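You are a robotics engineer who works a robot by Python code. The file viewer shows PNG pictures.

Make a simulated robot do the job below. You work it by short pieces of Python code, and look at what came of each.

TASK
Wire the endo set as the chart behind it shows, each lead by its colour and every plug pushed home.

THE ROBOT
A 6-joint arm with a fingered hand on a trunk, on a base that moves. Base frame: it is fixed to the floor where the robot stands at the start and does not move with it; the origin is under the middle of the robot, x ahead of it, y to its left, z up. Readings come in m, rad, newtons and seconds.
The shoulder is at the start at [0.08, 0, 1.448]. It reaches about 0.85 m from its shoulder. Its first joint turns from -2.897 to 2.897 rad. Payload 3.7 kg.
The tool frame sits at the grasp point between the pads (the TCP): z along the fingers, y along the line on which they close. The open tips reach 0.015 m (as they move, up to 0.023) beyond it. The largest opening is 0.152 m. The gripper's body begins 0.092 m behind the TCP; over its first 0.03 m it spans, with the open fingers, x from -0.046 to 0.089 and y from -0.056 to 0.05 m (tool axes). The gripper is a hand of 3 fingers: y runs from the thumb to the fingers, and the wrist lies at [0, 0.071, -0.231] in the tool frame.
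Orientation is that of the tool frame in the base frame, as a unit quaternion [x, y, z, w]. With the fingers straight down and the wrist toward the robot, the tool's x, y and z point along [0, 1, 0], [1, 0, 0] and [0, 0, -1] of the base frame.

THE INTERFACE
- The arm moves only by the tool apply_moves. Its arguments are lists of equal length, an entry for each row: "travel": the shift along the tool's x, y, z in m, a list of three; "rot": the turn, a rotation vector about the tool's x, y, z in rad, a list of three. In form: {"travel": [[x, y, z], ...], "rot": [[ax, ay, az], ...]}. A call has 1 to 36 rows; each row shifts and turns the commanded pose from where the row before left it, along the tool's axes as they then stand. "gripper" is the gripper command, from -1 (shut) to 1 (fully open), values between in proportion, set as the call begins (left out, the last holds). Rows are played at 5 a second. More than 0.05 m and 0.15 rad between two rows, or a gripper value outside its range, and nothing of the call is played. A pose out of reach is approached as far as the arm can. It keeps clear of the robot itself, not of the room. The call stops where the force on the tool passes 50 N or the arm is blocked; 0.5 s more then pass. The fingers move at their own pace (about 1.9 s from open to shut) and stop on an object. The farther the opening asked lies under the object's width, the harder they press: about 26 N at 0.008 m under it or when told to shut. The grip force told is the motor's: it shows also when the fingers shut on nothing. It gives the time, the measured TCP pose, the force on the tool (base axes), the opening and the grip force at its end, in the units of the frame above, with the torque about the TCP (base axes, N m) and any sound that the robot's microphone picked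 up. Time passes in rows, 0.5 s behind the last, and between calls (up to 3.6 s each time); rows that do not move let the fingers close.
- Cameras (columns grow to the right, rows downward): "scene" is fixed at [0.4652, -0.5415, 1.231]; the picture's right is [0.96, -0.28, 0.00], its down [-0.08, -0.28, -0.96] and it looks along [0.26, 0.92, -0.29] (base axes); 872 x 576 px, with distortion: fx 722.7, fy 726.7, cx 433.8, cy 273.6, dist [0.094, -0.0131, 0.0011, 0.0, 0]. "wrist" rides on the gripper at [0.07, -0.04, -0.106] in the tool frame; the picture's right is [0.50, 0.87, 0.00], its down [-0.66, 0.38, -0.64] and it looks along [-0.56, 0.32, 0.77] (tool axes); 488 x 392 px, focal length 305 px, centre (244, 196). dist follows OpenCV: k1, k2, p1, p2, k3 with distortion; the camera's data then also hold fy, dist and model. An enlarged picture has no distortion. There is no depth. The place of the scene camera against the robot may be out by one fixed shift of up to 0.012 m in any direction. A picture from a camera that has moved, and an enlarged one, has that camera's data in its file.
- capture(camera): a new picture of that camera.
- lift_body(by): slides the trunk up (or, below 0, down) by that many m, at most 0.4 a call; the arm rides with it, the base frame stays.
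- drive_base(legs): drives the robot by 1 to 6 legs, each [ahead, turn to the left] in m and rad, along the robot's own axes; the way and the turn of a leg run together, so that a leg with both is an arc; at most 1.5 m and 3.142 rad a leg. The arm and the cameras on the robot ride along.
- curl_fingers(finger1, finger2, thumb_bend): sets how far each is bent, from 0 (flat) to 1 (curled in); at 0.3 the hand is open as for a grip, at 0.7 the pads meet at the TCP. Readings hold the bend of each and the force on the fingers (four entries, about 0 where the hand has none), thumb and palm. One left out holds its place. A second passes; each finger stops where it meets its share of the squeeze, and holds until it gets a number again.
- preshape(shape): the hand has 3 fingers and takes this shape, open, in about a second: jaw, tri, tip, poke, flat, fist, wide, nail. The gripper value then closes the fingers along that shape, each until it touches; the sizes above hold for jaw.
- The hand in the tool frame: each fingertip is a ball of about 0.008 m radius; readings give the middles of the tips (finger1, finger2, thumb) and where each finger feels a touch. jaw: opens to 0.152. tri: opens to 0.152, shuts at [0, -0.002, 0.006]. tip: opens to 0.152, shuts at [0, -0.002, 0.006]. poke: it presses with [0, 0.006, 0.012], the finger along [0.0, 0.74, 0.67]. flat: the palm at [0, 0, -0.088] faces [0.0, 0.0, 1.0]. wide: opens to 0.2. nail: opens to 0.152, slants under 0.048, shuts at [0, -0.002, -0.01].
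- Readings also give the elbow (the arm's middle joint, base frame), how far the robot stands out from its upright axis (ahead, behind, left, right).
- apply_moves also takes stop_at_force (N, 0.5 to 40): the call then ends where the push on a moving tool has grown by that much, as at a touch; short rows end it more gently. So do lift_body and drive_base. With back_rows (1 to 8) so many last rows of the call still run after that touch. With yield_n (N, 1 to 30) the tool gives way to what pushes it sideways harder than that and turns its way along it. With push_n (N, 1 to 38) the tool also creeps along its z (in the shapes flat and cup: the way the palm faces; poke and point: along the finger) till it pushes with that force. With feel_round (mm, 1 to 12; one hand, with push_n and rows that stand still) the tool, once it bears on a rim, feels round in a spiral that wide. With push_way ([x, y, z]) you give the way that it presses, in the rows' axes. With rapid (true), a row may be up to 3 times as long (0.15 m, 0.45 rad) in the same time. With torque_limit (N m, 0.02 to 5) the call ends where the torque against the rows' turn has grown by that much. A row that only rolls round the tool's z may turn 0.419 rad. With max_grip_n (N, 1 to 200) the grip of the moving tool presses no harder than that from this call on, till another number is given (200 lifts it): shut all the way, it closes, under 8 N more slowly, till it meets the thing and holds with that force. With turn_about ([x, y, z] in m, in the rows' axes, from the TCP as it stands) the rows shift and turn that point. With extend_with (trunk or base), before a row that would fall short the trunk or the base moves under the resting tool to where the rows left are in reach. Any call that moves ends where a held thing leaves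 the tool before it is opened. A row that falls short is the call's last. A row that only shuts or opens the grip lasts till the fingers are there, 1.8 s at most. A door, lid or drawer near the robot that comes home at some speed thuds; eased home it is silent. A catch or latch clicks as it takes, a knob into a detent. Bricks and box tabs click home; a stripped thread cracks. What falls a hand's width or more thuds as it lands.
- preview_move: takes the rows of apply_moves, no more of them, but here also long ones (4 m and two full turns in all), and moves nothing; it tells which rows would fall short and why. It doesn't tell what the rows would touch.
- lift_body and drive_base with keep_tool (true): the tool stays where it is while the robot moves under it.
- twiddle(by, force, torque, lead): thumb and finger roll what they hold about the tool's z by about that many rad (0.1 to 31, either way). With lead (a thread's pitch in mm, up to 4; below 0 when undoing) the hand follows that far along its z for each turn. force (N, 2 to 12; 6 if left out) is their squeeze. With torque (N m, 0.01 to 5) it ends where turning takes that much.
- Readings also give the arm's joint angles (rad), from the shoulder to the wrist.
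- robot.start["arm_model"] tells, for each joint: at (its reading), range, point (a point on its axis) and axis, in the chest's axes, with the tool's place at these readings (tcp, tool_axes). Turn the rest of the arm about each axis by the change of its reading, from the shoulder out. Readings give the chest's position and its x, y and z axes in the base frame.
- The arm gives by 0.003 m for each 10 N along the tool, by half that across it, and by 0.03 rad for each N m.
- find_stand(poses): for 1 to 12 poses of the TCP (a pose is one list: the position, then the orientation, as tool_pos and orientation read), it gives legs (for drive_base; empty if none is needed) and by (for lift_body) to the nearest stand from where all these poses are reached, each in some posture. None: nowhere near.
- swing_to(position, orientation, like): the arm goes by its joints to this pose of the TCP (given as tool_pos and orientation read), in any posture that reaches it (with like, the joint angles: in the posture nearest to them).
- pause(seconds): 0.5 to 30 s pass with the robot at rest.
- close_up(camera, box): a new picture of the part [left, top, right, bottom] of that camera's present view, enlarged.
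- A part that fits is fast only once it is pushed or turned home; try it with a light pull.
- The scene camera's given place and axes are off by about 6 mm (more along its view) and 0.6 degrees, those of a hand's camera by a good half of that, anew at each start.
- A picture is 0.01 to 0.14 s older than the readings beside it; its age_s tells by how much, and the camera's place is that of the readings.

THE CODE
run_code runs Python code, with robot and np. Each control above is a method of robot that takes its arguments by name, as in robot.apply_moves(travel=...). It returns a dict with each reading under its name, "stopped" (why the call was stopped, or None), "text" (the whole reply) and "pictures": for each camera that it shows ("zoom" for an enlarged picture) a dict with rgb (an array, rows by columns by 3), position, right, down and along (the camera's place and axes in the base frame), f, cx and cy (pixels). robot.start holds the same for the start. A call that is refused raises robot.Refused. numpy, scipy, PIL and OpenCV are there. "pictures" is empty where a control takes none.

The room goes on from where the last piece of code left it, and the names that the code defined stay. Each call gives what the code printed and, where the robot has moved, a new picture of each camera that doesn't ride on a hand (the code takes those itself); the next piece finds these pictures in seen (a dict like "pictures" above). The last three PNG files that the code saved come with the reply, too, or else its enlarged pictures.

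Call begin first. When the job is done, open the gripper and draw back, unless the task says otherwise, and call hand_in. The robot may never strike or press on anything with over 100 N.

Request:
begin()

```text
The code runs in /workdir/runs/start0.
time_s: 0.0
tool_pos: [0.4157, 0.4319, 1.0926]
orientation: [0.707, 0.707, 0.0, -0.001]
force: [-0.5, 0.6, 0.0]
wrist_torque: [0.0, -0.02, -0.01]
grip_width: 0.1518
grasp_force: 0.0
shape: jaw
bend: [0.3, 0.3, 0.3]
finger forces: [0.0, 0.1, 0.1, 0.0, 0.1, 0.0]
fingertips: [[0.0727, 0.0418, 0.0061], [-0.0732, 0.0415, 0.0068], [0.0003, -0.0846, 0.0062]]
joint angles: [-0.815, 1.218, 0.0, 0.333, 0.543, -2.011, 0.935]
elbow: [0.309, 0.2419, 1.3629]
trunk travel left (down, up): [-0.809, 0.031]
robot x, y, heading: [-0.0037, 0.0024, 0.002]
stands out: [0.548, 0.268, 0.528, 0.304]
chest position: [-0.0004, -0.0002, 1.4485]
chest axes: [[1.0, 0.0, 0.0], [0.0, 1.0, -0.0002], [0.0, 0.0002, 1.0]]
at 0 s; pictures: scene
```

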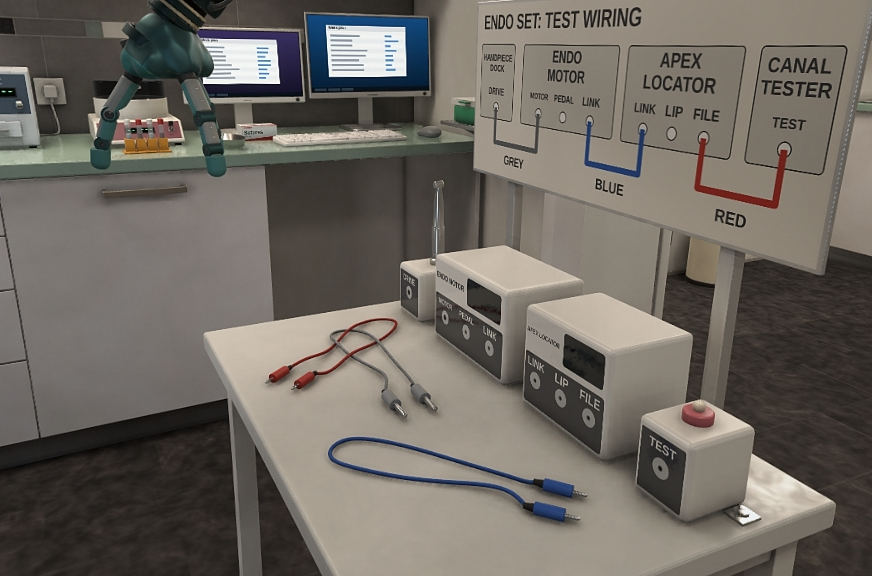

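```python
import json
print({k:v for k,v in robot.start.items() if k not in('pictures','text')})
print({k:v for k,v in robot.start['pictures']['scene'].items() if k!='rgb'})
a=robot.close_up(camera='scene',box=[470,0,872,280])
a=robot.close_up(camera='scene',box=[250,290,470,440])
a=robot.close_up(camera='scene',box=[390,220,780,540])
```

```text
{'stopped': None, 'time_s': 0.0, 'tool_pos': [0.4157, 0.4319, 1.0926], 'orientation': [0.707, 0.707, 0.0, -0.001], 'force': [-0.5, 0.6, 0.0], 'wrist_torque': [0.0, -0.02, -0.01], 'grip_width': 0.1518, 'grasp_force': 0.0, 'shape': 'jaw', 'bend': [0.3, 0.3, 0.3], 'finger forces': [0.0, 0.1, 0.1, 0.0, 0.1, 0.0], 'fingertips': [[0.0727, 0.0418, 0.0061], [-0.0732, 0.0415, 0.0068], [0.0003, -0.0846, 0.0062]], 'joint angles': [-0.815, 1.218, 0.0, 0.333, 0.543, -2.011, 0.935], 'elbow': [0.309, 0.2419, 1.3629], 'trunk travel left (down, up)': [-0.809, 0.031], 'robot x, y, heading': [-0.0037, 0.0024, 0.002], 'stands out': [0.548, 0.268, 0.528, 0.304], 'chest position': [-0.0004, -0.0002, 1.4485], 'chest axes': [[1.0, 0.0, 0.0], [0.0, 1.0, -0.0002], [0.0, 0.0002, 1.0]], 'arm_model': {'at': [-0.81577, 1.21772, 0.0, 0.33353, 0.54367, -2.0101, 0.9348], 'range': [[-2.86234, 2.86234], [-1.15192, 2.16421], [0.0, 0.0], [0.03491, 2.56563], [-2.86234, 2.86234], [-2.00713, 0.95993], [-3.00197, 3.00197]], 'point': [[0.08, -0.0002, 0.0983], [0.08, -0.0002, 0.0001], [0.1458, 0.0697, -0.0353], [0.3077, 0.2418, -0.085], [0.3646, 0.3023, -0.1217], [0.4865, 0.4319, -0.1252], [0.4415, 0.4319, -0.1788]], 'axis': [[0.0, 0.0002, -1.0], [0.7283, -0.6853, -0.0001], [0.0, 0.0, 0.0], [0.7283, -0.6853, -0.0001], [0.6851, 0.7282, -0.0195], [0.6164, -0.5938, -0.5172], [-0.6427, 0.0002, -0.7661]], 'slides': [False, False, False, False, False, False, False], 'tcp': [0.4159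, 0.432, -0.3558], 'tool_axes': [[0.0, 1.0, 0.0003], [1.0, 0.0, 0.0001], [0.0001, 0.0003, -1.0]]}}
{'position': array([ 0.4652, -0.5415,  1.231 ]), 'right': array([ 0.9613, -0.2756,  0.    ]), 'down': array([-0.0809, -0.2821, -0.956 ]), 'along': array([ 0.2635,  0.9189, -0.2934]), 'f': 722.7, 'cx': 433.8, 'cy': 273.6, 'fy': 726.7, 'dist': array([ 0.094 , -0.0131,  0.0011,  0.    ,  0.    ]), 'model': 'radial', 'age_s': 0.041}
at 0 s; pictures: 002_zoom.png, 003_zoom.png, 004_zoom.png
```

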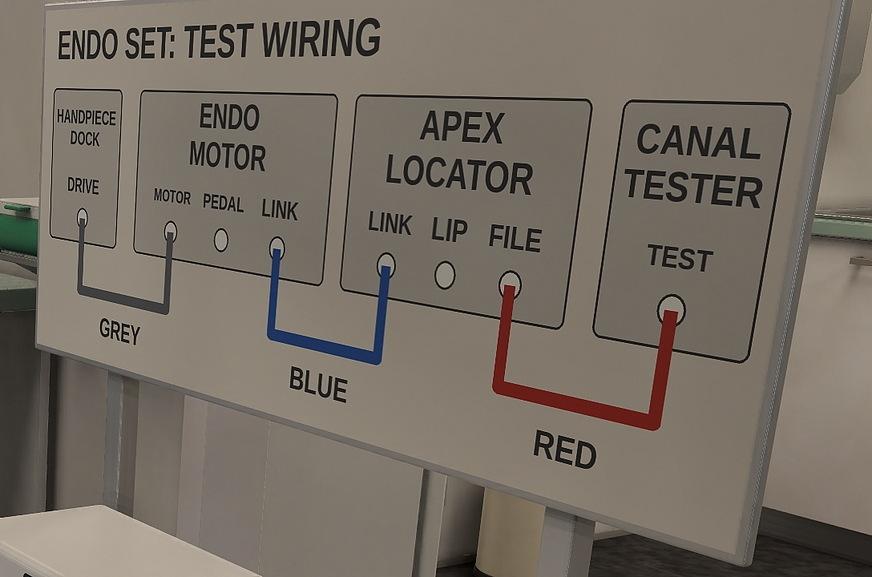

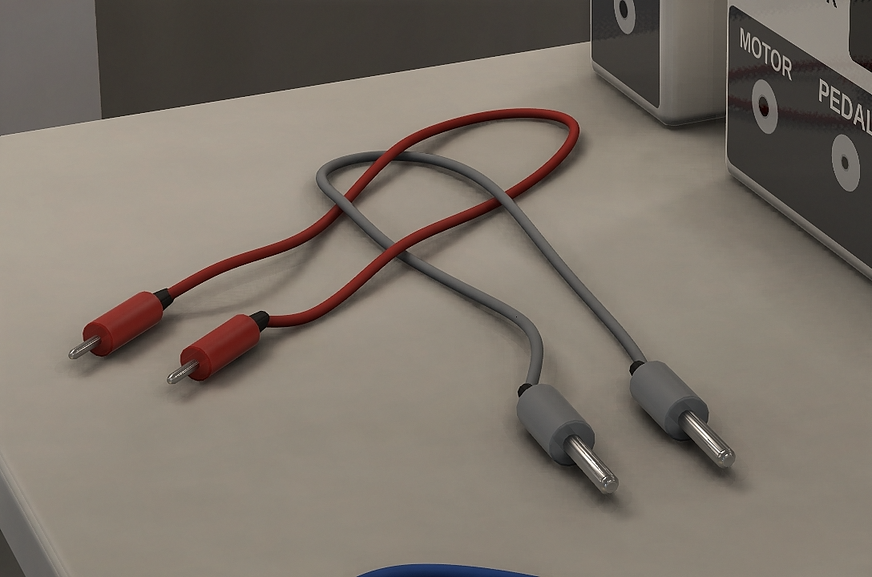

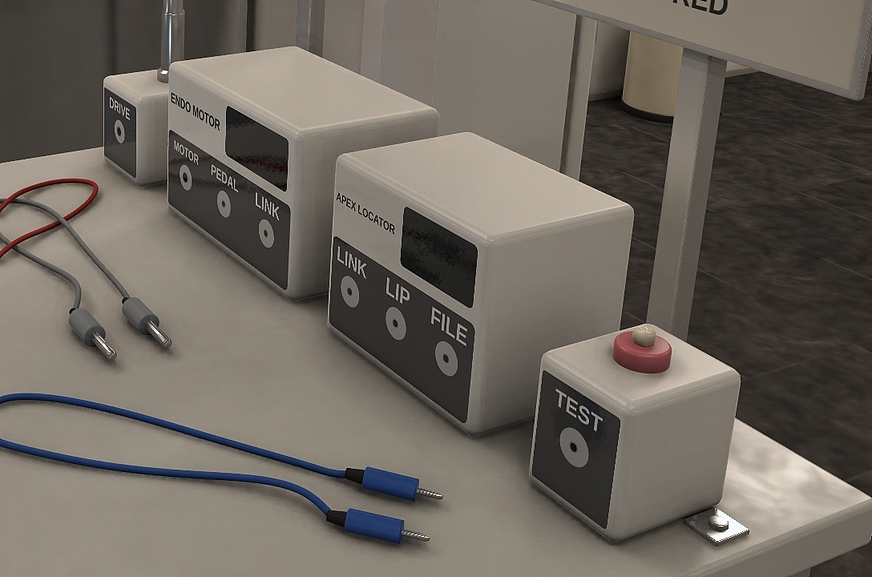

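```python
import cv2
from PIL import Image
from scipy.spatial.transform import Rotation as Rot
np.set_printoptions(precision=4,suppress=True)
def ray(p,u,v):
    if 'dist' in p and p['dist'] is not None and np.any(p['dist']):
        K=np.array([[p['f'],0,p['cx']],[0,p.get('fy',p['f']),p['cy']],[0,0,1.]])
        x,y=cv2.undistortPoints(np.array([[[u,v]]],float),K,np.array(p['dist'],float))[0,0]
    else:
        x=(u-p['cx'])/p['f'];y=(v-p['cy'])/p.get('fy',p['f'])
    d=x*np.array(p['right'])+y*np.array(p['down'])+np.array(p['along'])
    return np.array(p['position']),d/np.linalg.norm(d)
def onplane(p,u,v,val,ax=2):
    o,d=ray(p,u,v); return o+d*(val-o[ax])/d[ax]
def proj(p,X):
    X=np.array(X,float)-p['position']
    c=np.array([X@p['right'],X@p['down'],X@p['along']])
    K=np.array([[p['f'],0,p['cx']],[0,p.get('fy',p['f']),p['cy']],[0,0,1.]])
    dist=np.array(p['dist'],float) if p.get('dist') is not None else np.zeros(5)
    return cv2.projectPoints(c[None],np.zeros(3),np.zeros(3),K,dist)[0][0,0]
def tri(obs):
    A=np.zeros((3,3));b=np.zeros(3)
    rs=[ray(*o) for o in obs]
    for o,d in rs:
        M=np.eye(3)-np.outer(d,d);A+=M;b+=M@o
    X=np.linalg.solve(A,b)
    return X,[np.linalg.norm(np.cross(X-o,d)) for o,d in rs]
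def save(p,name,scale=1):
    im=Image.fromarray(np.asarray(p['rgb']).astype(np.uint8))
    if scale!=1: im=im.resize((int(im.width*scale),int(im.height*scale)),Image.LANCZOS)
    im.save(name)
S0=robot.start['pictures']['scene']
r=robot.capture(camera='wrist'); print(r.keys()); w=r['pictures']['wrist']; save(w,'w.png',2)
print({k:v for k,v in w.items() if k!='rgb'})
for z in (0.75,0.8,0.85):
    print(z,[onplane(S0,*uv,z) for uv in [(205,333),(835,503),(690,522),(637,484),(604,461),(504,385),(550,512),(280,374)]])
```

```text
dict_keys(['stopped', 'text', 'taken', 'pictures'])
{'position': array([0.3755, 0.5003, 1.1969]), 'right': array([ 0.8659,  0.5002, -0.0003]), 'down': array([ 0.3828, -0.6623,  0.644 ]), 'along': array([ 0.322 , -0.5578, -0.765 ]), 'f': 304.7, 'cx': 244.0, 'cy': 196.0, 'age_s': 0.036}
0.75 [array([0.4076, 0.7334, 0.75  ]), array([1.086, 0.022, 0.75 ]), array([0.9125, 0.0306, 0.75  ]), array([0.8959, 0.1063, 0.75  ]), array([0.8832, 0.1597, 0.75  ]), array([0.842, 0.388, 0.75 ]), array([0.7763, 0.0838, 0.75  ]), array([0.5208, 0.5216, 0.75  ])]
0.8 [array([0.4136, 0.6009, 0.8   ]), array([ 1.0215, -0.0365,  0.8   ]), array([ 0.866 , -0.0289,  0.8   ]), array([0.8511, 0.039 , 0.8   ]), array([0.8398, 0.0868, 0.8   ]), array([0.8028, 0.2914, 0.8   ]), array([0.7439, 0.0188, 0.8   ]), array([0.515 , 0.4111, 0.8   ])]
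0.85 [array([0.4196, 0.4684, 0.85  ]), array([ 0.9569, -0.0951,  0.85  ]), array([ 0.8195, -0.0884,  0.85  ]), array([ 0.8063, -0.0284,  0.85  ]), array([0.7963, 0.0139, 0.85  ]), array([0.7636, 0.1947, 0.85  ]), array([ 0.7116, -0.0462,  0.85  ]), array([0.5092, 0.3006, 0.85  ])]
at 0 s; pictures: w.png
```

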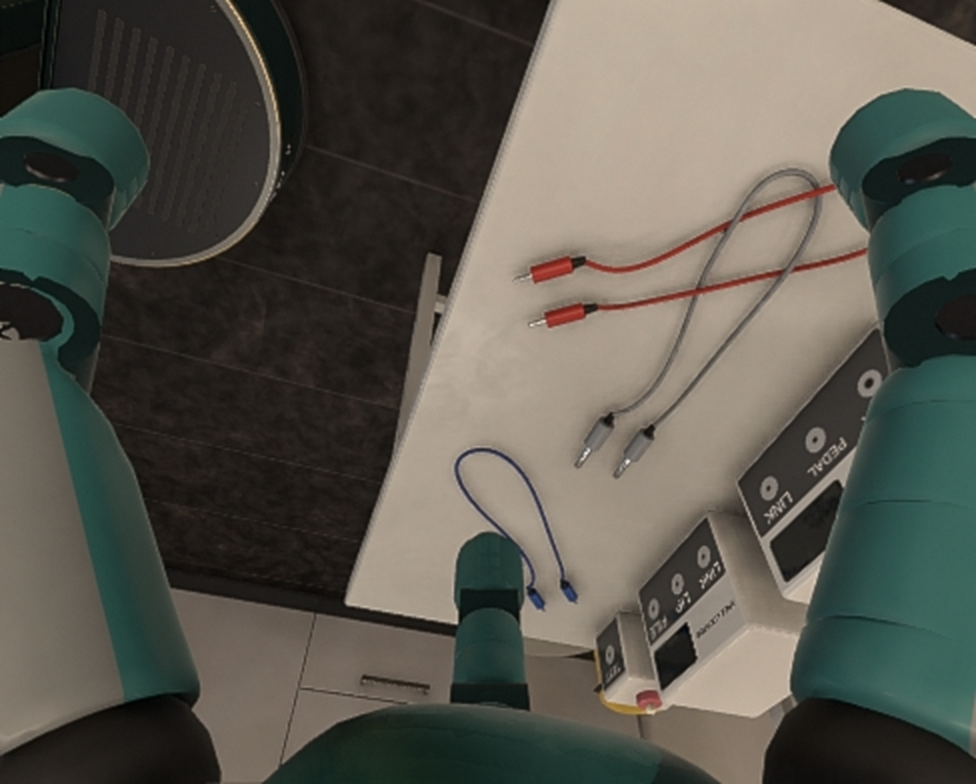

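```python
pairs={'red1':((280,374),(552/2,270/2)),'red2':((305,380),(562/2,316/2)),'g1':((391,398),(598/2,436/2)),'g2':((420,393),(640/2,444/2)),
'b1':((549,512),(536/2,599/2)),'b2':((558,488),(569/2,593/2)),'MOTOR':((445,317),(869/2,382/2)),'PEDAL':((466,332),(815/2,440/2)),'LINKm':((489,348),(768/2,488/2)),'LINKa':((535,381),(703/2,556/2)),'LIP':((560,398),(677/2,583/2)),'FILE':((589,418),(654/2,608/2)),'TEST':((660,468),(610/2,654/2))}
for k,(a,b) in pairs.items(): print(k,*tri([(S0,*a),(w,*b)]))
print(robot.start['text'][:300])
```

```text
red1 [0.5127 0.3471 0.8293] [np.float64(0.0010471391810499948), np.float64(0.0010471391810498263)]
red2 [0.5407 0.3199 0.8289] [np.float64(4.432743817583948e-05), np.float64(4.432743817627276e-05)]
g1 [0.6342 0.2371 0.8301] [np.float64(0.00039958432687168133), np.float64(0.0003995843268716993)]
g2 [0.6728 0.2455 0.8274] [np.float64(0.0003418790706567106), np.float64(0.00034187907065656)]
b1 [ 0.7304 -0.0085  0.8222] [np.float64(0.0014385805098588804), np.float64(0.0014385805098587248)]
b2 [0.7539 0.022  0.8237] [np.float64(0.0014008396904414623), np.float64(0.0014008396904414064)]
MOTOR [0.7499 0.3987 0.8618] [np.float64(0.0028042806034085464), np.float64(0.002804280603408786)]
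PEDAL [0.7626 0.3391 0.8608] [np.float64(0.0019024323759527356), np.float64(0.0019024323759524709)]
LINKm [0.7746 0.28   0.8599] [np.float64(0.0018695483775823894), np.float64(0.0018695483775824087)]
LINKa [0.7958 0.1789 0.8576] [np.float64(0.0008996317750759248), np.float64(0.0008996317750758935)]
LIP [0.8054 0.1317 0.8573] [np.float64(0.0009161685401411926), np.float64(0.0009161685401409235)]
FILE [0.8163 0.0836 0.8564] [np.float64(0.0005050837587703486), np.float64(0.0005050837587701679)]
TEST [ 0.8362 -0.0182  0.8558] [np.float64(0.00024002498199007915), np.float64(0.0002400249819900179)]
time_s: 0.0
tool_pos: [0.4157, 0.4319, 1.0926]
orientation: [0.707, 0.707, 0.0, -0.001]
force: [-0.5, 0.6, 0.0]
wrist_torque: [0.0, -0.02, -0.01]
grip_width: 0.1518
grasp_force: 0.0
shape: jaw
bend: [0.3, 0.3, 0.3]
finger forces: [0.0, 0.1, 0.1, 0.0, 0.1, 0.0]
fingertips: [[0.0727, 0.0418, 0.0061],
at 0 s; pictures: none, as the robot has not moved
```

```python
Z=[[0,0,0]]
def grip(g,n=1,**k):
    return robot.apply_moves(travel=Z*n,rot=Z*n,gripper=g,**k)
for sh in ['jaw','tip','nail']:
    r=robot.preshape(shape=sh)
    print(sh,r['grip_width'],r['fingertips'])
    for g in [0,-0.4,-0.6,-0.75,-0.9,-1]:
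        r=grip(g,2)
        print('  ',g,r['grip_width'],r['grasp_force'],r['bend'],r['fingertips'])
        if g==-0.75:
            save(robot.close_up(camera='scene',box=[60,0,300,200])['pictures']['zoom'],f'h_{sh}.png')
print(r.keys(), r['pictures'].keys())
```

```text
jaw 0.1518 [[0.0727, 0.0418, 0.0061], [-0.0732, 0.0415, 0.0068], [0.0003, -0.0846, 0.0062]]
   0 0.0748 0.1 [0.51, 0.51, 0.5] [[0.0389, 0.0227, 0.0056], [-0.039, 0.0227, 0.0053], [0.0001, -0.0465, 0.0067]]
   -0.4 0.0455 0.1 [0.58, 0.58, 0.58] [[0.0264, 0.0147, 0.0057], [-0.0261, 0.0145, 0.0061], [-0.0004, -0.0307, 0.0056]]
   -0.6 0.0296 0.1 [0.64, 0.64, 0.62] [[0.0193, 0.0119, 0.0047], [-0.0183, 0.0103, 0.0047], [0.0002, -0.023, 0.0057]]
   -0.75 0.0195 0.1 [0.66, 0.66, 0.65] [[0.0137, 0.008, 0.0046], [-0.0135, 0.0078, 0.005], [-0.0003, -0.017, 0.0058]]
   -0.9 0.0064 0.0 [0.69, 0.69, 0.69] [[0.0105, 0.006, 0.0054], [-0.0105, 0.0063, 0.0055], [-0.0003, -0.0119, 0.0061]]
   -1 0.0 26.4 [0.71, 0.71, 0.7] [[0.0055, 0.003, 0.0061], [-0.0054, 0.0031, 0.0055], [-0.0003, -0.0062, 0.006]]
tip 0.1446 [[0.0658, 0.0383, 0.0099], [-0.0662, 0.0375, 0.0089], [0.0008, -0.0791, 0.0095]]
   0 0.0746 0.1 [0.5, 0.5, 0.5] [[0.0389, 0.0228, 0.0065], [-0.0392, 0.0233, 0.006], [-0.0001, -0.0466, 0.0054]]
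   -0.4 0.0438 0.1 [0.58, 0.58, 0.58] [[0.0268, 0.0149, 0.006], [-0.0263, 0.0146, 0.0056], [-0.0008, -0.0307, 0.0066]]
   -0.6 0.0317 0.0 [0.62, 0.62, 0.62] [[0.0199, 0.0117, 0.0061], [-0.0195, 0.0121, 0.0059], [-0.0012, -0.0237, 0.0053]]
   -0.75 0.0169 0.0 [0.66, 0.66, 0.66] [[0.0138, 0.0076, 0.0056], [-0.0133, 0.0077, 0.0064], [0.0007, -0.0158, 0.0055]]
   -0.9 0.0087 0.1 [0.69, 0.69, 0.68] [[0.0102, 0.0066, 0.005], [-0.0097, 0.0059, 0.0047], [0.0, -0.0123, 0.006]]
   -1 0.0 25.9 [0.71, 0.71, 0.7] [[0.0063, 0.0028, 0.0062], [-0.0056, 0.0027, 0.0066], [-0.0001, -0.0057, 0.006]]
nail 0.143 [[0.0658, 0.0382, 0.0093], [-0.0664, 0.038, 0.009], [0.0005, -0.0796, 0.0079]]
   0 0.0748 0.0 [0.5, 0.5, 0.5] [[0.0387, 0.0231, 0.006], [-0.0387, 0.0225, 0.0064], [0.0006, -0.0459, 0.0054]]
   -0.4 0.0467 0.0 [0.63, 0.63, 0.49] [[0.0256, 0.0149, -0.0099], [-0.0258, 0.016, -0.0106], [-0.0002, -0.0307, -0.0101]]
   -0.6 0.0302 0.1 [0.68, 0.68, 0.54] [[0.0193, 0.0109, -0.0102], [-0.0202, 0.0113, -0.011], [0.0, -0.0234, -0.0103]]
   -0.75 0.0184 0.1 [0.73, 0.73, 0.57] [[0.013, 0.0072, -0.0121], [-0.0127, 0.007, -0.012], [0.0001, -0.0158, -0.011]]
   -0.9 0.0077 0.1 [0.73, 0.73, 0.6] [[0.0103, 0.0058, -0.0107], [-0.0109, 0.0068, -0.0101], [-0.0001, -0.0122, -0.0093]]
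   -1 0.0 26.8 [0.76, 0.75, 0.89] [[0.0056, 0.0028, -0.0099], [-0.0068, 0.0028, -0.0104], [-0.0004, -0.0059, -0.01]]
dict_keys(['stopped', 'text', 'time_s', 'tool_pos', 'orientation', 'force', 'mean force', 'wrist_torque', 'grip_width', 'grasp_force', 'shape', 'bend', 'finger forces', 'fingertips', 'joint angles', 'elbow', "joints allow a turn about the tool's z of", 'trunk travel left (down, up)', 'robot x, y, heading', 'stands out', 'chest position', 'chest axes', 'pictures']) dict_keys([])
at 29 s; pictures: scene, h_jaw.png, h_tip.png, h_nail.png
```

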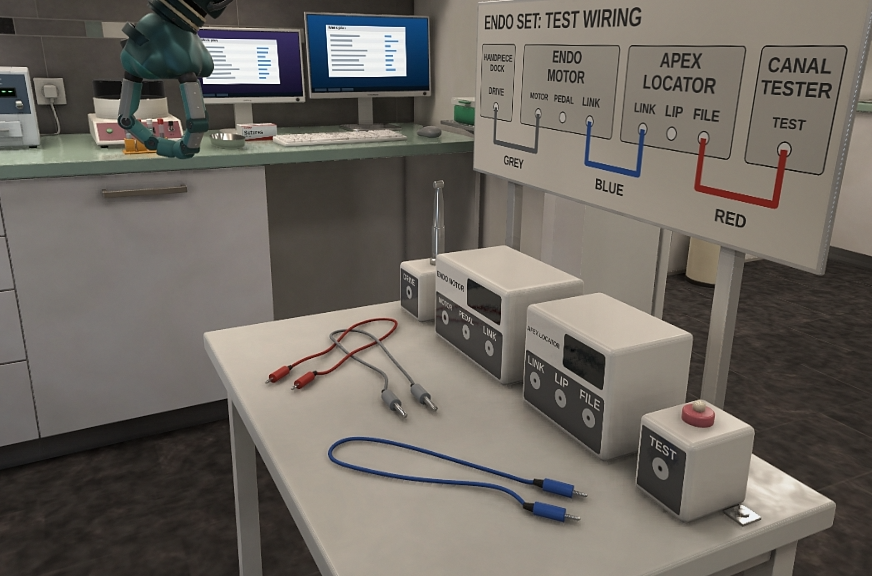

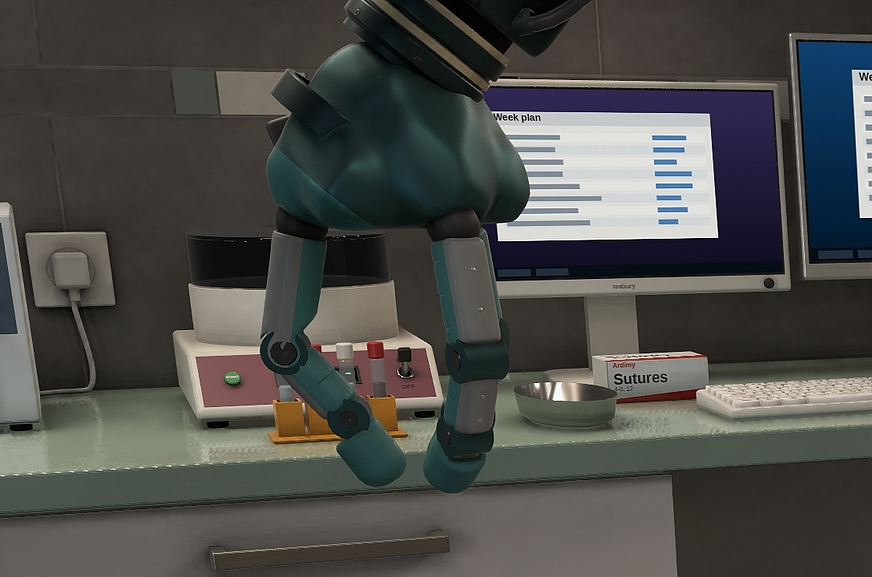

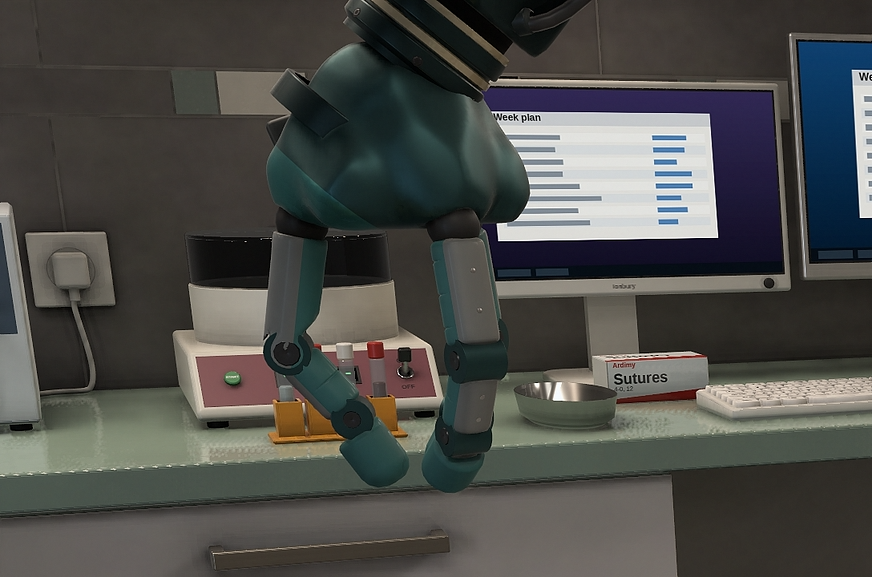

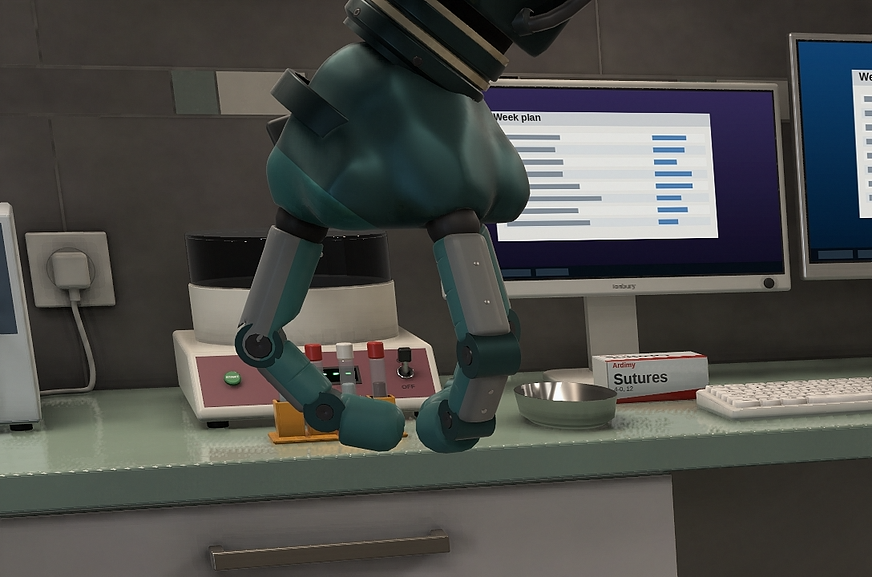

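```python
def zoom(cam,box,name=None):
    p=robot.close_up(camera=cam,box=[float(b) for b in box])['pictures']['zoom']
    if name: save(p,name)
    return p
r=robot.preshape(shape='jaw')
z1=zoom('scene',[300,305,420,385],'a.png')
z2=zoom('scene',[490,455,610,535],'b.png')
z3=zoom('wrist',[320,70,440,166],'c.png')
print({k:v for k,v in z1.items() if k!='rgb'},z1['rgb'].shape,z3['rgb'].shape)
```

```text
{'position': array([ 0.4652, -0.5415,  1.231 ]), 'right': array([ 0.9613, -0.2756,  0.    ]), 'down': array([-0.0809, -0.2821, -0.956 ]), 'along': array([ 0.2635,  0.9189, -0.2934]), 'f': 5253.3, 'cx': 970.2, 'cy': -226.1, 'age_s': 0.049} (577, 872, 3) (392, 488, 3)
at 30 s; pictures: scene, a.png, b.png, c.png
```

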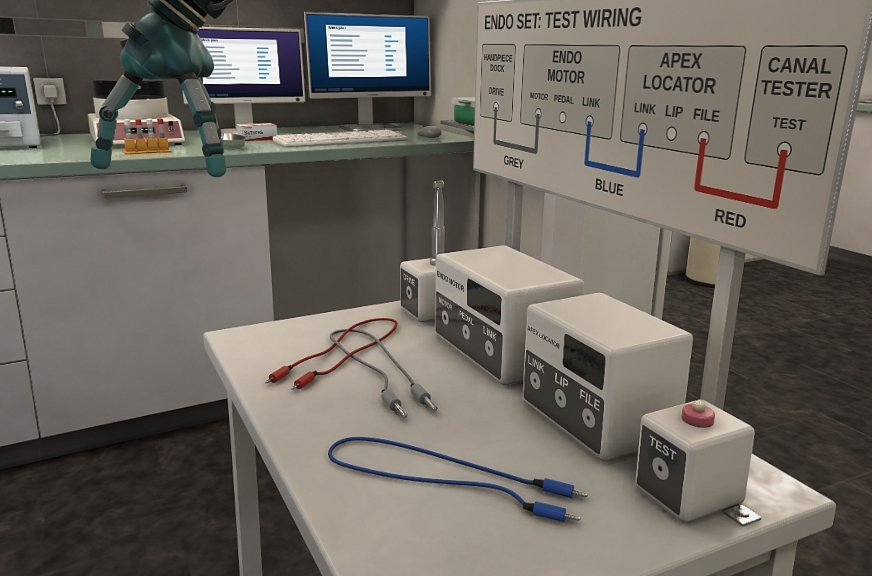

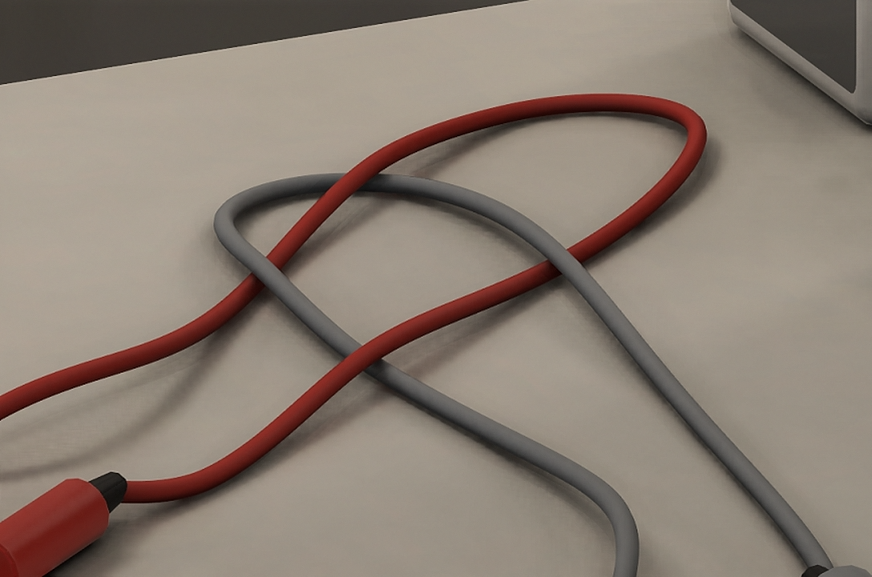

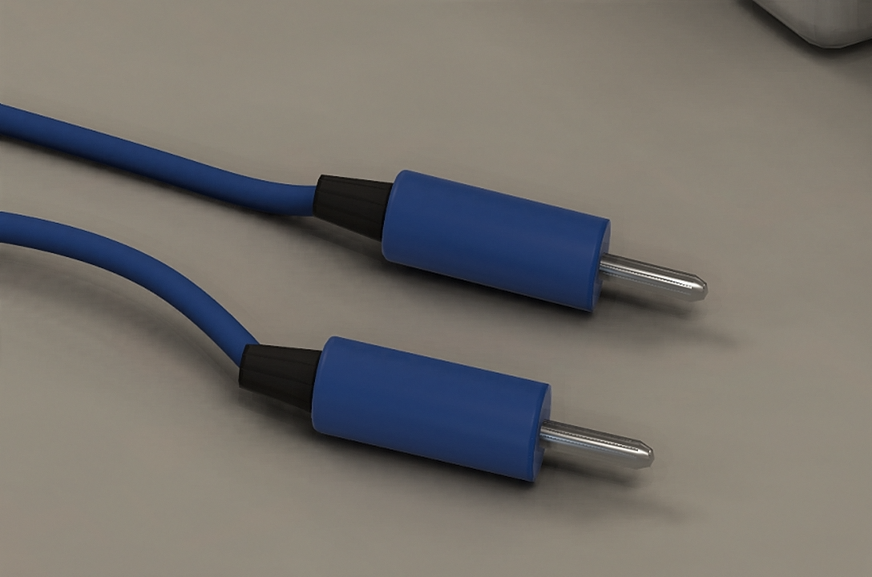

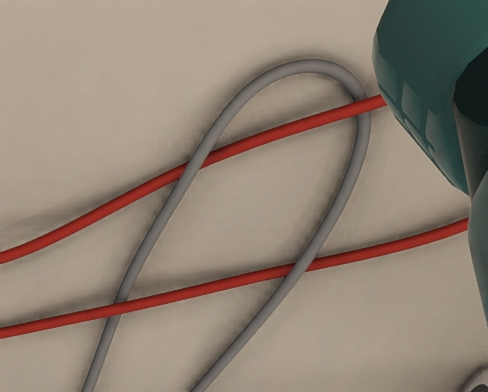

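```python
zc=0.826
P=lambda p,u,v,z=zc: onplane(p,u,v,z)
a=[P(z2,*uv) for uv in [(243,367),(320,383),(540,432),(654,457)]]
print(a,[np.linalg.norm(a[i+1]-a[i]) for i in range(3)]); d=np.linalg.norm(a[2]-z2['position']); print('dia',97/z2['f']*((a[2]-z2['position'])@z2['along']), 'pin',26/z2['f']*d)
a=[P(z2,*uv) for uv in [(316,196),(391,215),(600,265),(708,290)]]
print(a,[np.linalg.norm(a[i+1]-a[i]) for i in range(3)])
def plen(pts):
    X=np.array([P(S0,*p,0.822) for p in pts]);return np.linalg.norm(np.diff(X,axis=0),axis=1).sum(),X
print(plen([(523,506),(510,491),(480,485),(430,482),(380,474),(345,465),(330,452),(340,440),(365,438),(410,447),(470,465),(533,482)]))
print(plen([(292,367),(310,357),(333,347),(350,328),(375,320),(393,320),(396,328),(380,340),(352,353),(335,368),(317,374)]))
print(plen([(386,387),(384,374),(355,358),(332,338),(338,331),(360,331),(380,345),(398,366),(412,383)]))
z4=zoom('scene',[255,345,345,405],'a.png')
z5=zoom('scene',[365,370,455,430],'b.png')
```

```text
[array([0.7073, 0.0003, 0.826 ]), array([ 0.7154, -0.0056,  0.826 ]), array([ 0.7379, -0.0227,  0.826 ]), array([ 0.7493, -0.0313,  0.826 ])] [np.float64(0.01002355904283302), np.float64(0.028245857779696192), np.float64(0.014301215654447974)]
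dia 0.012189978504113469 pin 0.0034877937494423856
[array([0.7319, 0.0337, 0.826 ]), array([0.7398, 0.0267, 0.826 ]), array([0.7615, 0.0084, 0.826 ]), array([ 0.7726, -0.0007,  0.826 ])] [np.float64(0.01050873993476058), np.float64(0.02845505519982769), np.float64(0.014317291095392941)]
(np.float64(0.47776262616814846), array([[0.7092, 0.0052, 0.822 ],
       [0.7063, 0.0307, 0.822 ],
       [0.6816, 0.048 , 0.822 ],
       [0.6356, 0.0664, 0.822 ],
       [0.5908, 0.094 , 0.822 ],
       [0.5595, 0.1204, 0.822 ],
       [0.5482, 0.1499, 0.822 ],
       [0.5622, 0.1714, 0.822 ],
       [0.5894, 0.1678, 0.822 ],
       [0.6326, 0.1356, 0.822 ],
       [0.6836, 0.0844, 0.822 ],
       [0.734 , 0.0388, 0.822 ]]))
(np.float64(0.4679052131075363), array([[0.5297, 0.3804, 0.822 ],
       [0.5569, 0.407 , 0.822 ],
       [0.5929, 0.4335, 0.822 ],
       [0.6291, 0.5009, 0.822 ],
       [0.6732, 0.5242, 0.822 ],
       [0.7008, 0.5162, 0.822 ],
       [0.6975, 0.481 , 0.822 ],
       [0.6636, 0.4403, 0.822 ],
       [0.6156, 0.4042, 0.822 ],
       [0.5849, 0.3606, 0.822 ],
       [0.5593, 0.3485, 0.822 ]]))
(np.float64(0.4548708692562866), array([[0.6387, 0.2848, 0.822 ],
       [0.6444, 0.3234, 0.822 ],
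       [0.6166, 0.3858, 0.822 ],
       [0.5965, 0.4681, 0.822 ],
       [0.6094, 0.4936, 0.822 ],
       [0.6417, 0.4842, 0.822 ],
       [0.6597, 0.4216, 0.822 ],
       [0.6681, 0.3429, 0.822 ],
       [0.6734, 0.2868, 0.822 ]]))
at 30 s; pictures: a.png, b.png
```

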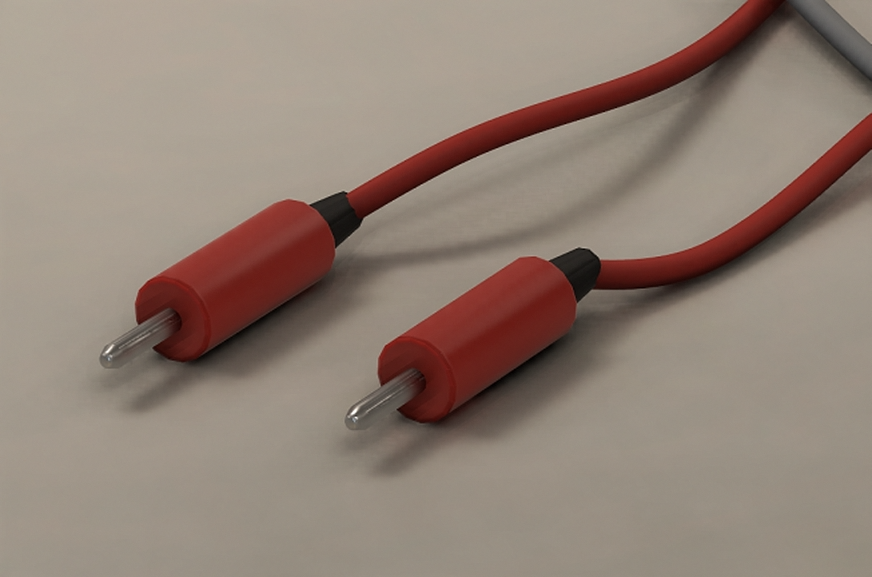

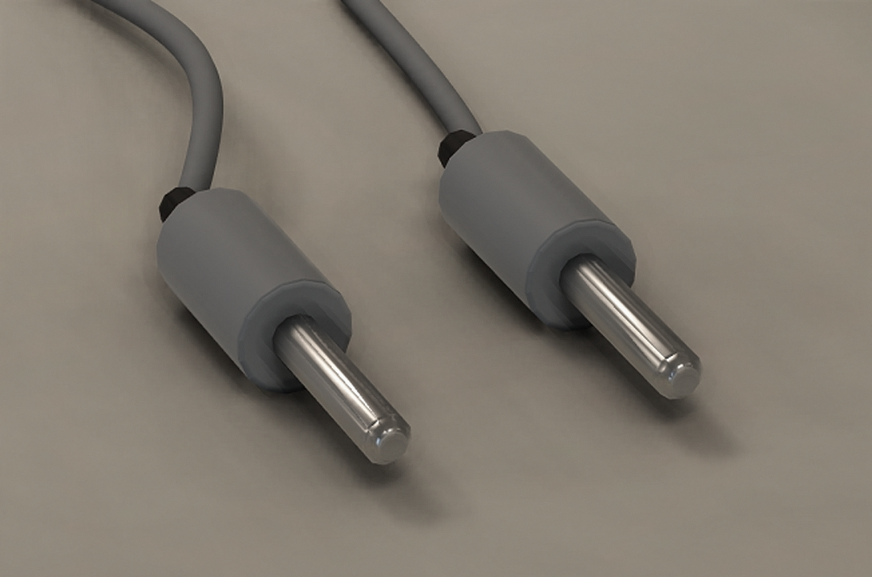

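```python
for b in [0,0.15,0.3,0.45,0.6,0.7,0.8,0.9,1.0]:
    r=robot.curl_fingers(finger1=0.4,finger2=0.4,thumb_bend=b)
    print('th',b,r['bend'],r['fingertips'][2],r['finger forces'],r['shape'])
    if b in(0.8,1.0): zoom('scene',[60,0,300,200],f't{b}.png')
for b in [0.55,0.6,0.64,0.66,0.68,0.7,0.75]:
    r=robot.curl_fingers(finger1=b,finger2=b,thumb_bend=1.0)
    print('f',b,r['bend'],r['fingertips'],r['finger forces'],r['grip_width'],r['grasp_force'])
zoom('scene',[60,0,300,200],'t3.png')
print(r['text'])
```

```text
th 0 [0.4, 0.39, 0.0] [0.0003, -0.1159, -0.0151] [0.0, 0.0, 0.0, 0.0, 0.1, 0.0] fingers
th 0.15 [0.4, 0.4, 0.3] [0.0002, -0.1023, -0.0028] [0.1, 0.0, 0.0, 0.0, 0.0, 0.0] fingers
th 0.3 [0.4, 0.4, 0.31] [-0.001, -0.0851, 0.0081] [0.1, 0.1, 0.0, 0.0, 0.0, 0.0] fingers
th 0.45 [0.4, 0.4, 0.38] [0.0, -0.0639, 0.0082] [0.0, 0.1, 0.0, 0.1, 0.1, 0.0] fingers
th 0.6 [0.4, 0.4, 0.6] [-0.0002, -0.0267, 0.0059] [0.0, 0.0, 0.1, 0.1, 0.0, 0.1] fingers
th 0.7 [0.4, 0.4, 0.7] [-0.0006, -0.0095, 0.0059] [0.0, 0.1, 0.0, 0.0, 0.0, 0.0] fingers
th 0.8 [0.4, 0.4, 0.84] [-0.0003, 0.0101, -0.0086] [0.0, 0.0, 0.0, 0.1, 0.0, 0.0] fingers
th 0.9 [0.4, 0.4, 0.93] [0.0001, 0.0221, -0.0289] [0.0, 0.0, 0.0, 0.0, 0.1, 0.0] fingers
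th 1.0 [0.4, 0.4, 1.0] [0.0004, 0.0281, -0.0454] [0.0, 0.0, 0.0, 0.0, 0.1, 0.0] fingers
f 0.55 [0.55, 0.55, 1.0] [[0.0324, 0.0197, 0.0057], [-0.0328, 0.0192, 0.0063], [-0.0004, 0.0287, -0.0406]] [0.0, 0.1, 0.1, 0.0, 0.0, 0.1] 0.0426 0.0
f 0.6 [0.6, 0.6, 0.99] [[0.0229, 0.0136, 0.0063], [-0.0237, 0.0139, 0.0058], [0.0008, 0.0283, -0.04]] [0.1, 0.1, 0.1, 0.0, 0.0, 0.1] 0.0391 0.0
f 0.64 [0.64, 0.64, 1.0] [[0.0171, 0.0112, 0.0056], [-0.0167, 0.0105, 0.0058], [0.0008, 0.0283, -0.04]] [0.0, 0.0, 0.0, 0.0, 0.1, 0.0] 0.0379 0.1
f 0.66 [0.66, 0.66, 1.0] [[0.0143, 0.0078, 0.0056], [-0.0139, 0.0089, 0.0063], [0.0008, 0.0283, -0.04]] [0.0, 0.1, 0.0, 0.0, 0.0, 0.0] 0.0375 0.0
f 0.68 [0.68, 0.68, 1.0] [[0.0109, 0.006, 0.0056], [-0.0106, 0.0057, 0.006], [-0.0007, 0.0291, -0.0425]] [0.0, 0.0, 0.0, 0.0, 0.0, 0.1] 0.0399 0.0
f 0.7 [0.69, 0.7, 1.0] [[0.0083, 0.005, 0.0053], [-0.0082, 0.0039, 0.0057], [-0.0007, 0.0291, -0.0425]] [0.0, 0.1, 0.1, 0.1, 0.0, 0.1] 0.0408 0.2
f 0.75 [0.71, 0.71, 1.0] [[0.0057, 0.0036, 0.0032], [-0.0061, 0.0031, 0.0044], [0.0003, 0.0289, -0.0403]] [0.1, 0.0, 0.0, 0.1, 0.0, 0.0] 0.0376 0.2
time_s: 47.3
tool_pos: [0.4157, 0.4319, 1.0926]
orientation: [0.707, 0.707, 0.0, -0.001]
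force: [-0.5, -0.9, 0.0]
mean force: [0.0, 0.25, 0.22]
wrist_torque: [-0.02, 0.01, 0.0]
grip_width: 0.0376
grasp_force: 0.2
shape: fingers
bend: [0.71, 0.71, 1.0]
finger forces: [0.1, 0.0, 0.0, 0.1, 0.0, 0.0]
fingertips: [[0.0057, 0.0036, 0.0032], [-0.0061, 0.0031, 0.0044], [0.0003, 0.0289, -0.0403]]
joint angles: [-0.815, 1.218, 0.0, 0.333, 0.543, -2.011, 0.935]
elbow: [0.309, 0.2419, 1.3629]
trunk travel left (down, up): [-0.809, 0.031]
robot x, y, heading: [-0.0037, 0.0024, 0.002]
stands out: [0.548, 0.268, 0.528, 0.304]
chest position: [-0.0003, -0.0002, 1.4485]
chest axes: [[1.0, 0.0, 0.0], [0.0, 1.0, -0.0002], [0.0, 0.0002, 1.0]]
at 47 s; pictures: scene, t0.8.png, t1.0.png, t3.png
```

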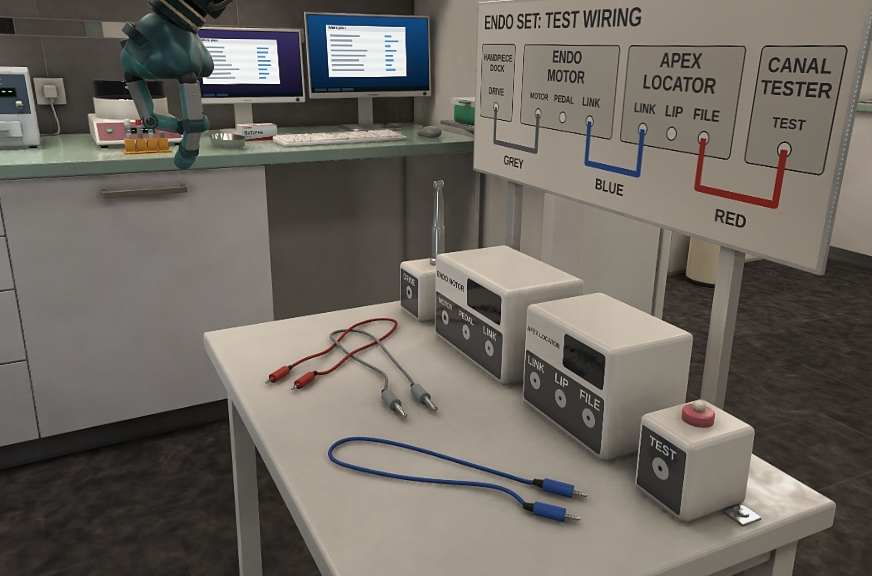

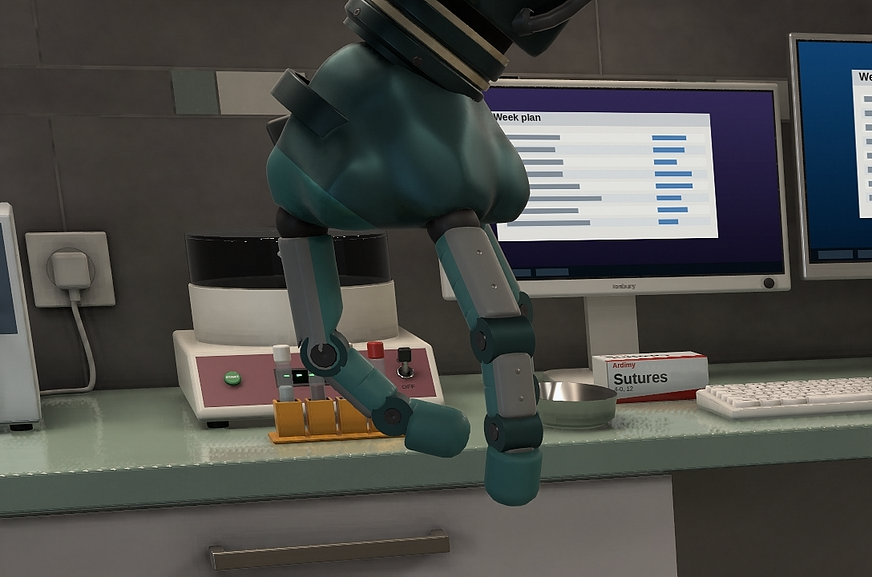

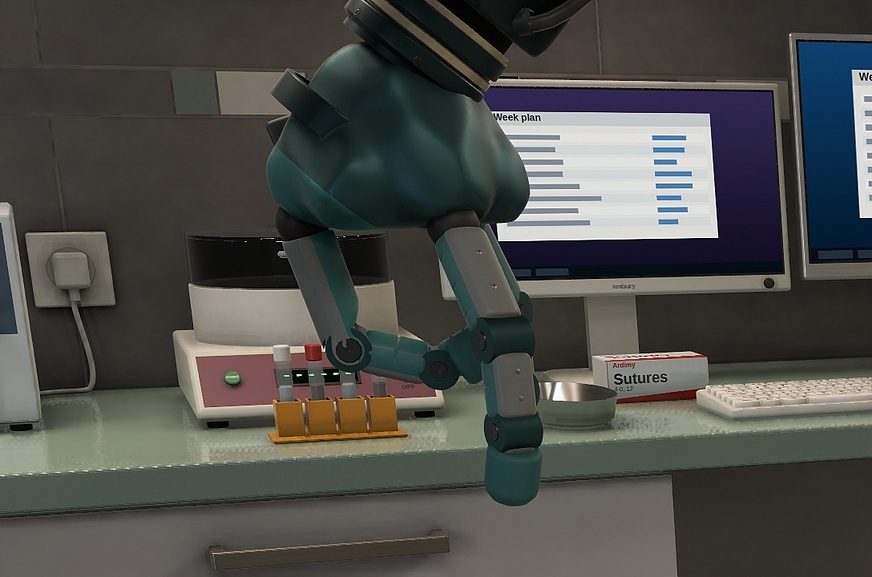

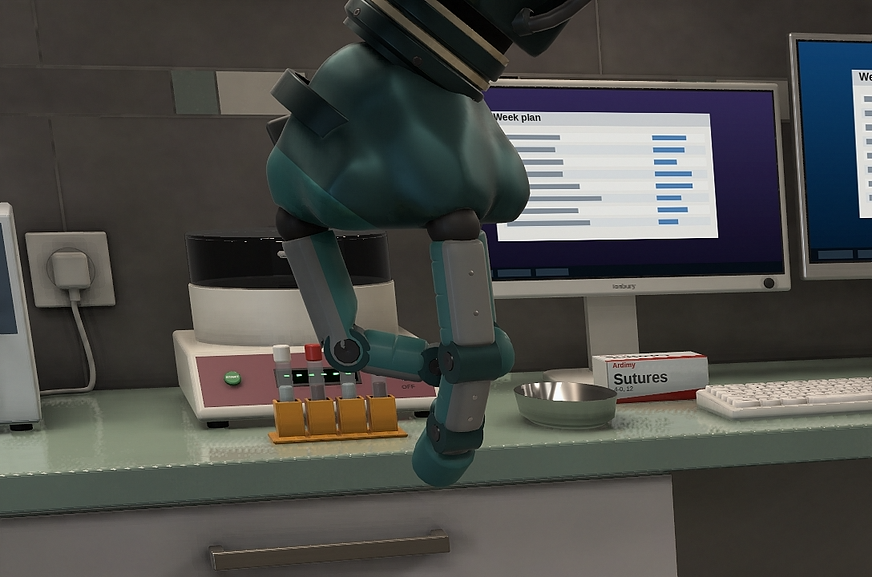

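```python
AM=robot.start['arm_model']
q0=np.array(AM['at']);RNG=np.array(AM['range']);PT=np.array(AM['point']);AX=np.array(AM['axis'])
T0=np.eye(4);T0[:3,:3]=Rot.from_matrix(np.array(AM['tool_axes']).T).as_matrix();T0[:3,3]=AM['tcp']
JI=[0,1,3,4,5,6]
def fk(q,pts=False):
    T=np.eye(4);out=[]
    for i in JI:
        out.append(T[:3,:3]@PT[i]+T[:3,3])
        R=Rot.from_rotvec(AX[i]/np.linalg.norm(AX[i])*(q[i]-q0[i])).as_matrix()
        M=np.eye(4);M[:3,:3]=R;M[:3,3]=PT[i]-R@PT[i];T=T@M
    return (T@T0,np.array(out)) if pts else T@T0
from scipy.optimize import least_squares
def ik(p,R,chest,head=0,seed=None):
    Rc=Rot.from_euler('z',head).as_matrix()
    pl=Rc.T@(np.array(p)-chest);Rl=Rc.T@R
    def f(x):
        q=np.zeros(7);q[JI]=x;T=fk(q)
        return np.r_[T[:3,3]-pl,0.2*Rot.from_matrix(Rl.T@T[:3,:3]).as_rotvec()]
    s=np.clip((q0 if seed is None else np.array(seed))[JI],RNG[JI,0]+1e-3,RNG[JI,1]-1e-3)
    o=least_squares(f,s,bounds=(RNG[JI,0],RNG[JI,1]))
    q=np.zeros(7);q[JI]=o.x
    return q,np.linalg.norm(o.fun)
def ori(yaw,phi):
    "yaw: heading of plug axis (deg); phi: forward tilt of tool z from straight down (deg)"
    a=np.radians(yaw);f=np.radians(phi)
    h=np.array([np.cos(a),np.sin(a),0]);up=np.array([0,0,1.])
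    z=np.sin(f)*h-np.cos(f)*up;y=np.cos(f)*h+np.sin(f)*up
    return np.c_[np.cross(y,z),y,z]
for e in [0.04,0.5,1,1.5,2,2.5]:
    q=q0.copy();q[0]=0;q[3]=e;T,pts=fk(q,True);print(e,pts[2],pts[4],np.linalg.norm(pts[4]-pts[1]))
def pose(p,R): return list(map(float,p))+list(map(float,Rot.from_matrix(R).as_quat()))
ps=[pose([0.82,-0.02,0.86],ori(12,28)),pose([0.78,0.18,0.86],ori(12,28)),pose([0.72,0.0,0.83],ori(-38,28))]
print(robot.find_stand(poses=ps)['text'])
ps+=[pose([0.72,0.5,0.86],ori(12,28)),pose([0.52,0.33,0.83],ori(220,28))]
print(robot.find_stand(poses=ps)['text'])
print([onplane(w,u/2,v/2,0.82) for u,v in [(552,0),(345,605),(880,0),(976,42)]],[onplane(w,u/2,v/2,0.25) for u,v in [(270,180),(230,0),(180,262)]])
print([onplane(S0,u,v,0.82) for u,v in [(205,333),(835,503),(327,575),(398,302),(620,575)]])
```

```text
0.04 [ 0.4123 -0.0002 -0.085 ] [ 0.6504 -0.0001 -0.1991] 0.6042052126001098
0.5 [ 0.4123 -0.0002 -0.085 ] [ 0.6763 -0.0001 -0.0815] 0.6018532002851829
1 [ 0.4123 -0.0002 -0.085 ] [ 0.6423 -0.0001  0.0447] 0.5640314302472229
1.5 [ 0.4123 -0.0002 -0.085 ] [ 0.5519 -0.0001  0.139 ] 0.49195765252087276
2 [ 0.4123 -0.0002 -0.085 ] [ 0.4274 -0.0002  0.1786] 0.3905561098803683
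2.5 [ 0.4123 -0.0002 -0.085 ] [ 0.2991 -0.0002  0.1535] 0.2675379036383931
legs: [[0.0, 0.38], [0.4039, 0.0], [0.0, -0.38]]
by: 0.0
legs: [[0.0, 0.38], [0.4039, 0.0], [0.0, -0.38]]
by: 0.0
[array([0.4288, 0.475 , 0.82  ]), array([ 0.5519, -0.1327,  0.82  ]), array([0.5777, 0.561 , 0.82  ]), array([0.6397, 0.5744, 0.82  ])] [array([0.2597, 0.0155, 0.25  ]), array([0.1419, 0.2244, 0.25  ]), array([ 0.1684, -0.2022,  0.25  ])]
[array([0.416 , 0.5479, 0.82  ]), array([ 0.9957, -0.06  ,  0.82  ]), array([ 0.52  , -0.0334,  0.82  ]), array([0.7296, 0.6037, 0.82  ]), array([ 0.7506, -0.0981,  0.82  ])]
at 47 s; pictures: scene
```

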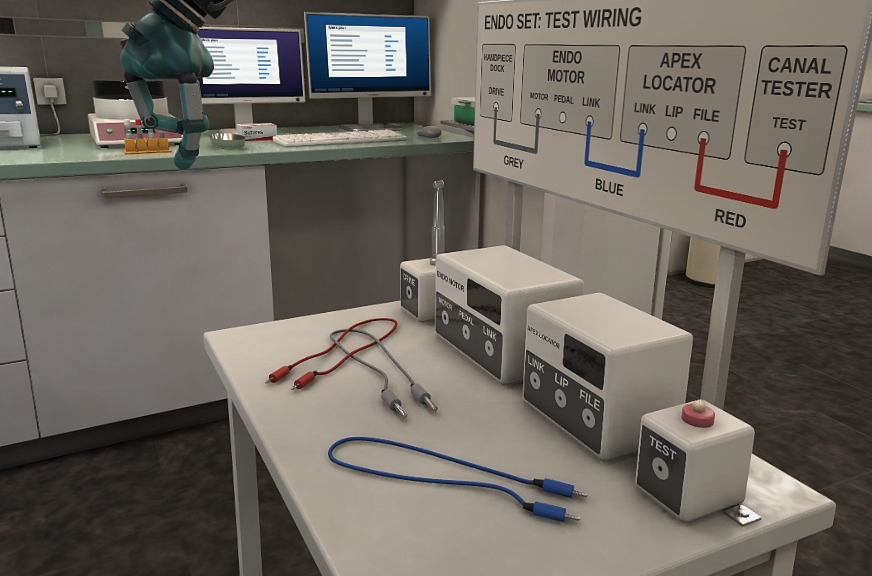

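```python
LAST={}
def upd(r):
    if 'tool_pos' in r: LAST.clear();LAST.update({k:v for k,v in r.items() if k!='pictures'})
    return r
def cur():
    return np.array(LAST['tool_pos']),Rot.from_quat(LAST['orientation']).as_matrix()
def rows_to(wps,step=0.03,astep=0.12,start=None):
    p,R=cur() if start is None else start
    tr=[];ro=[]
    for (p1,R1) in wps:
        p1=p.copy() if p1 is None else np.array(p1,float);R1=R if R1 is None else R1
        rv=Rot.from_matrix(R.T@R1).as_rotvec()
        n=max(1,int(np.ceil(max(np.linalg.norm(p1-p)/step,np.linalg.norm(rv)/astep))))
        dp=(p1-p)/n;dR=Rot.from_rotvec(rv/n).as_matrix()
        for i in range(n):
            tr.append((R.T@dp).tolist());ro.append((rv/n).tolist());R=R@dR
        p=p1
    return tr,ro
def st(r=None):
    r=r or LAST
    R=Rot.from_quat(r['orientation']).as_matrix()
    print('t',r['time_s'],'p',r['tool_pos'],'yaw %.1f phi %.1f roll %.1f'%(np.degrees(np.arctan2(R[1,0],R[0,0]))-90,np.degrees(np.arctan2(R[2,1],-R[2,2])),np.degrees(np.arcsin(R[2,0]))),'F',r.get('mean force',r['force']),'ff',r['finger forces'][:5],'stop:',r['stopped'],{k:v for k,v in r.items() if 'sound' in k or 'hear' in k or 'micro' in k})
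def go(p=None,R=None,wps=None,step=0.03,astep=0.12,quiet=False,**k):
    tr,ro=rows_to(wps or [(p,R)],step,astep)
    for i in range(0,len(tr),36):
        r=upd(robot.apply_moves(travel=tr[i:i+36],rot=ro[i:i+36],**k))
        if r['stopped']: break
    if not quiet or r['stopped']: st(r)
    return r
def prev(p=None,R=None,wps=None):
    tr,ro=rows_to(wps or [(p,R)],0.05,0.2)
    print(robot.preview_move(travel=tr[:36],rot=ro[:36])['text'])
def cap(name=None,s=2):
    p=robot.capture(camera='wrist')['pictures']['wrist']
    if name: save(p,name,s)
    return p
upd(robot.curl_fingers(finger1=0.62,finger2=0.62,thumb_bend=1.0))
p,R=cur()
w1=cap('a.png')
prev(wps=[(p+[0,0,0.0],ori(0,-15)),(p,ori(-75,0))])
```

```text
would fall short: row 1, 2, 3, 4 (row 1: the arm is stretched; short by 0.001 m and 0.122 rad; another posture of the arm reaches the last pose; with extend_with the robot looks for a place from which the rows are in reach)
fingertips at the last pose, as now bent (base frame): [[0.438, 0.426, 1.087], [0.4, 0.415, 1.086], [0.424, 0.403, 1.134]]
at 48 s; pictures: scene, a.png
```

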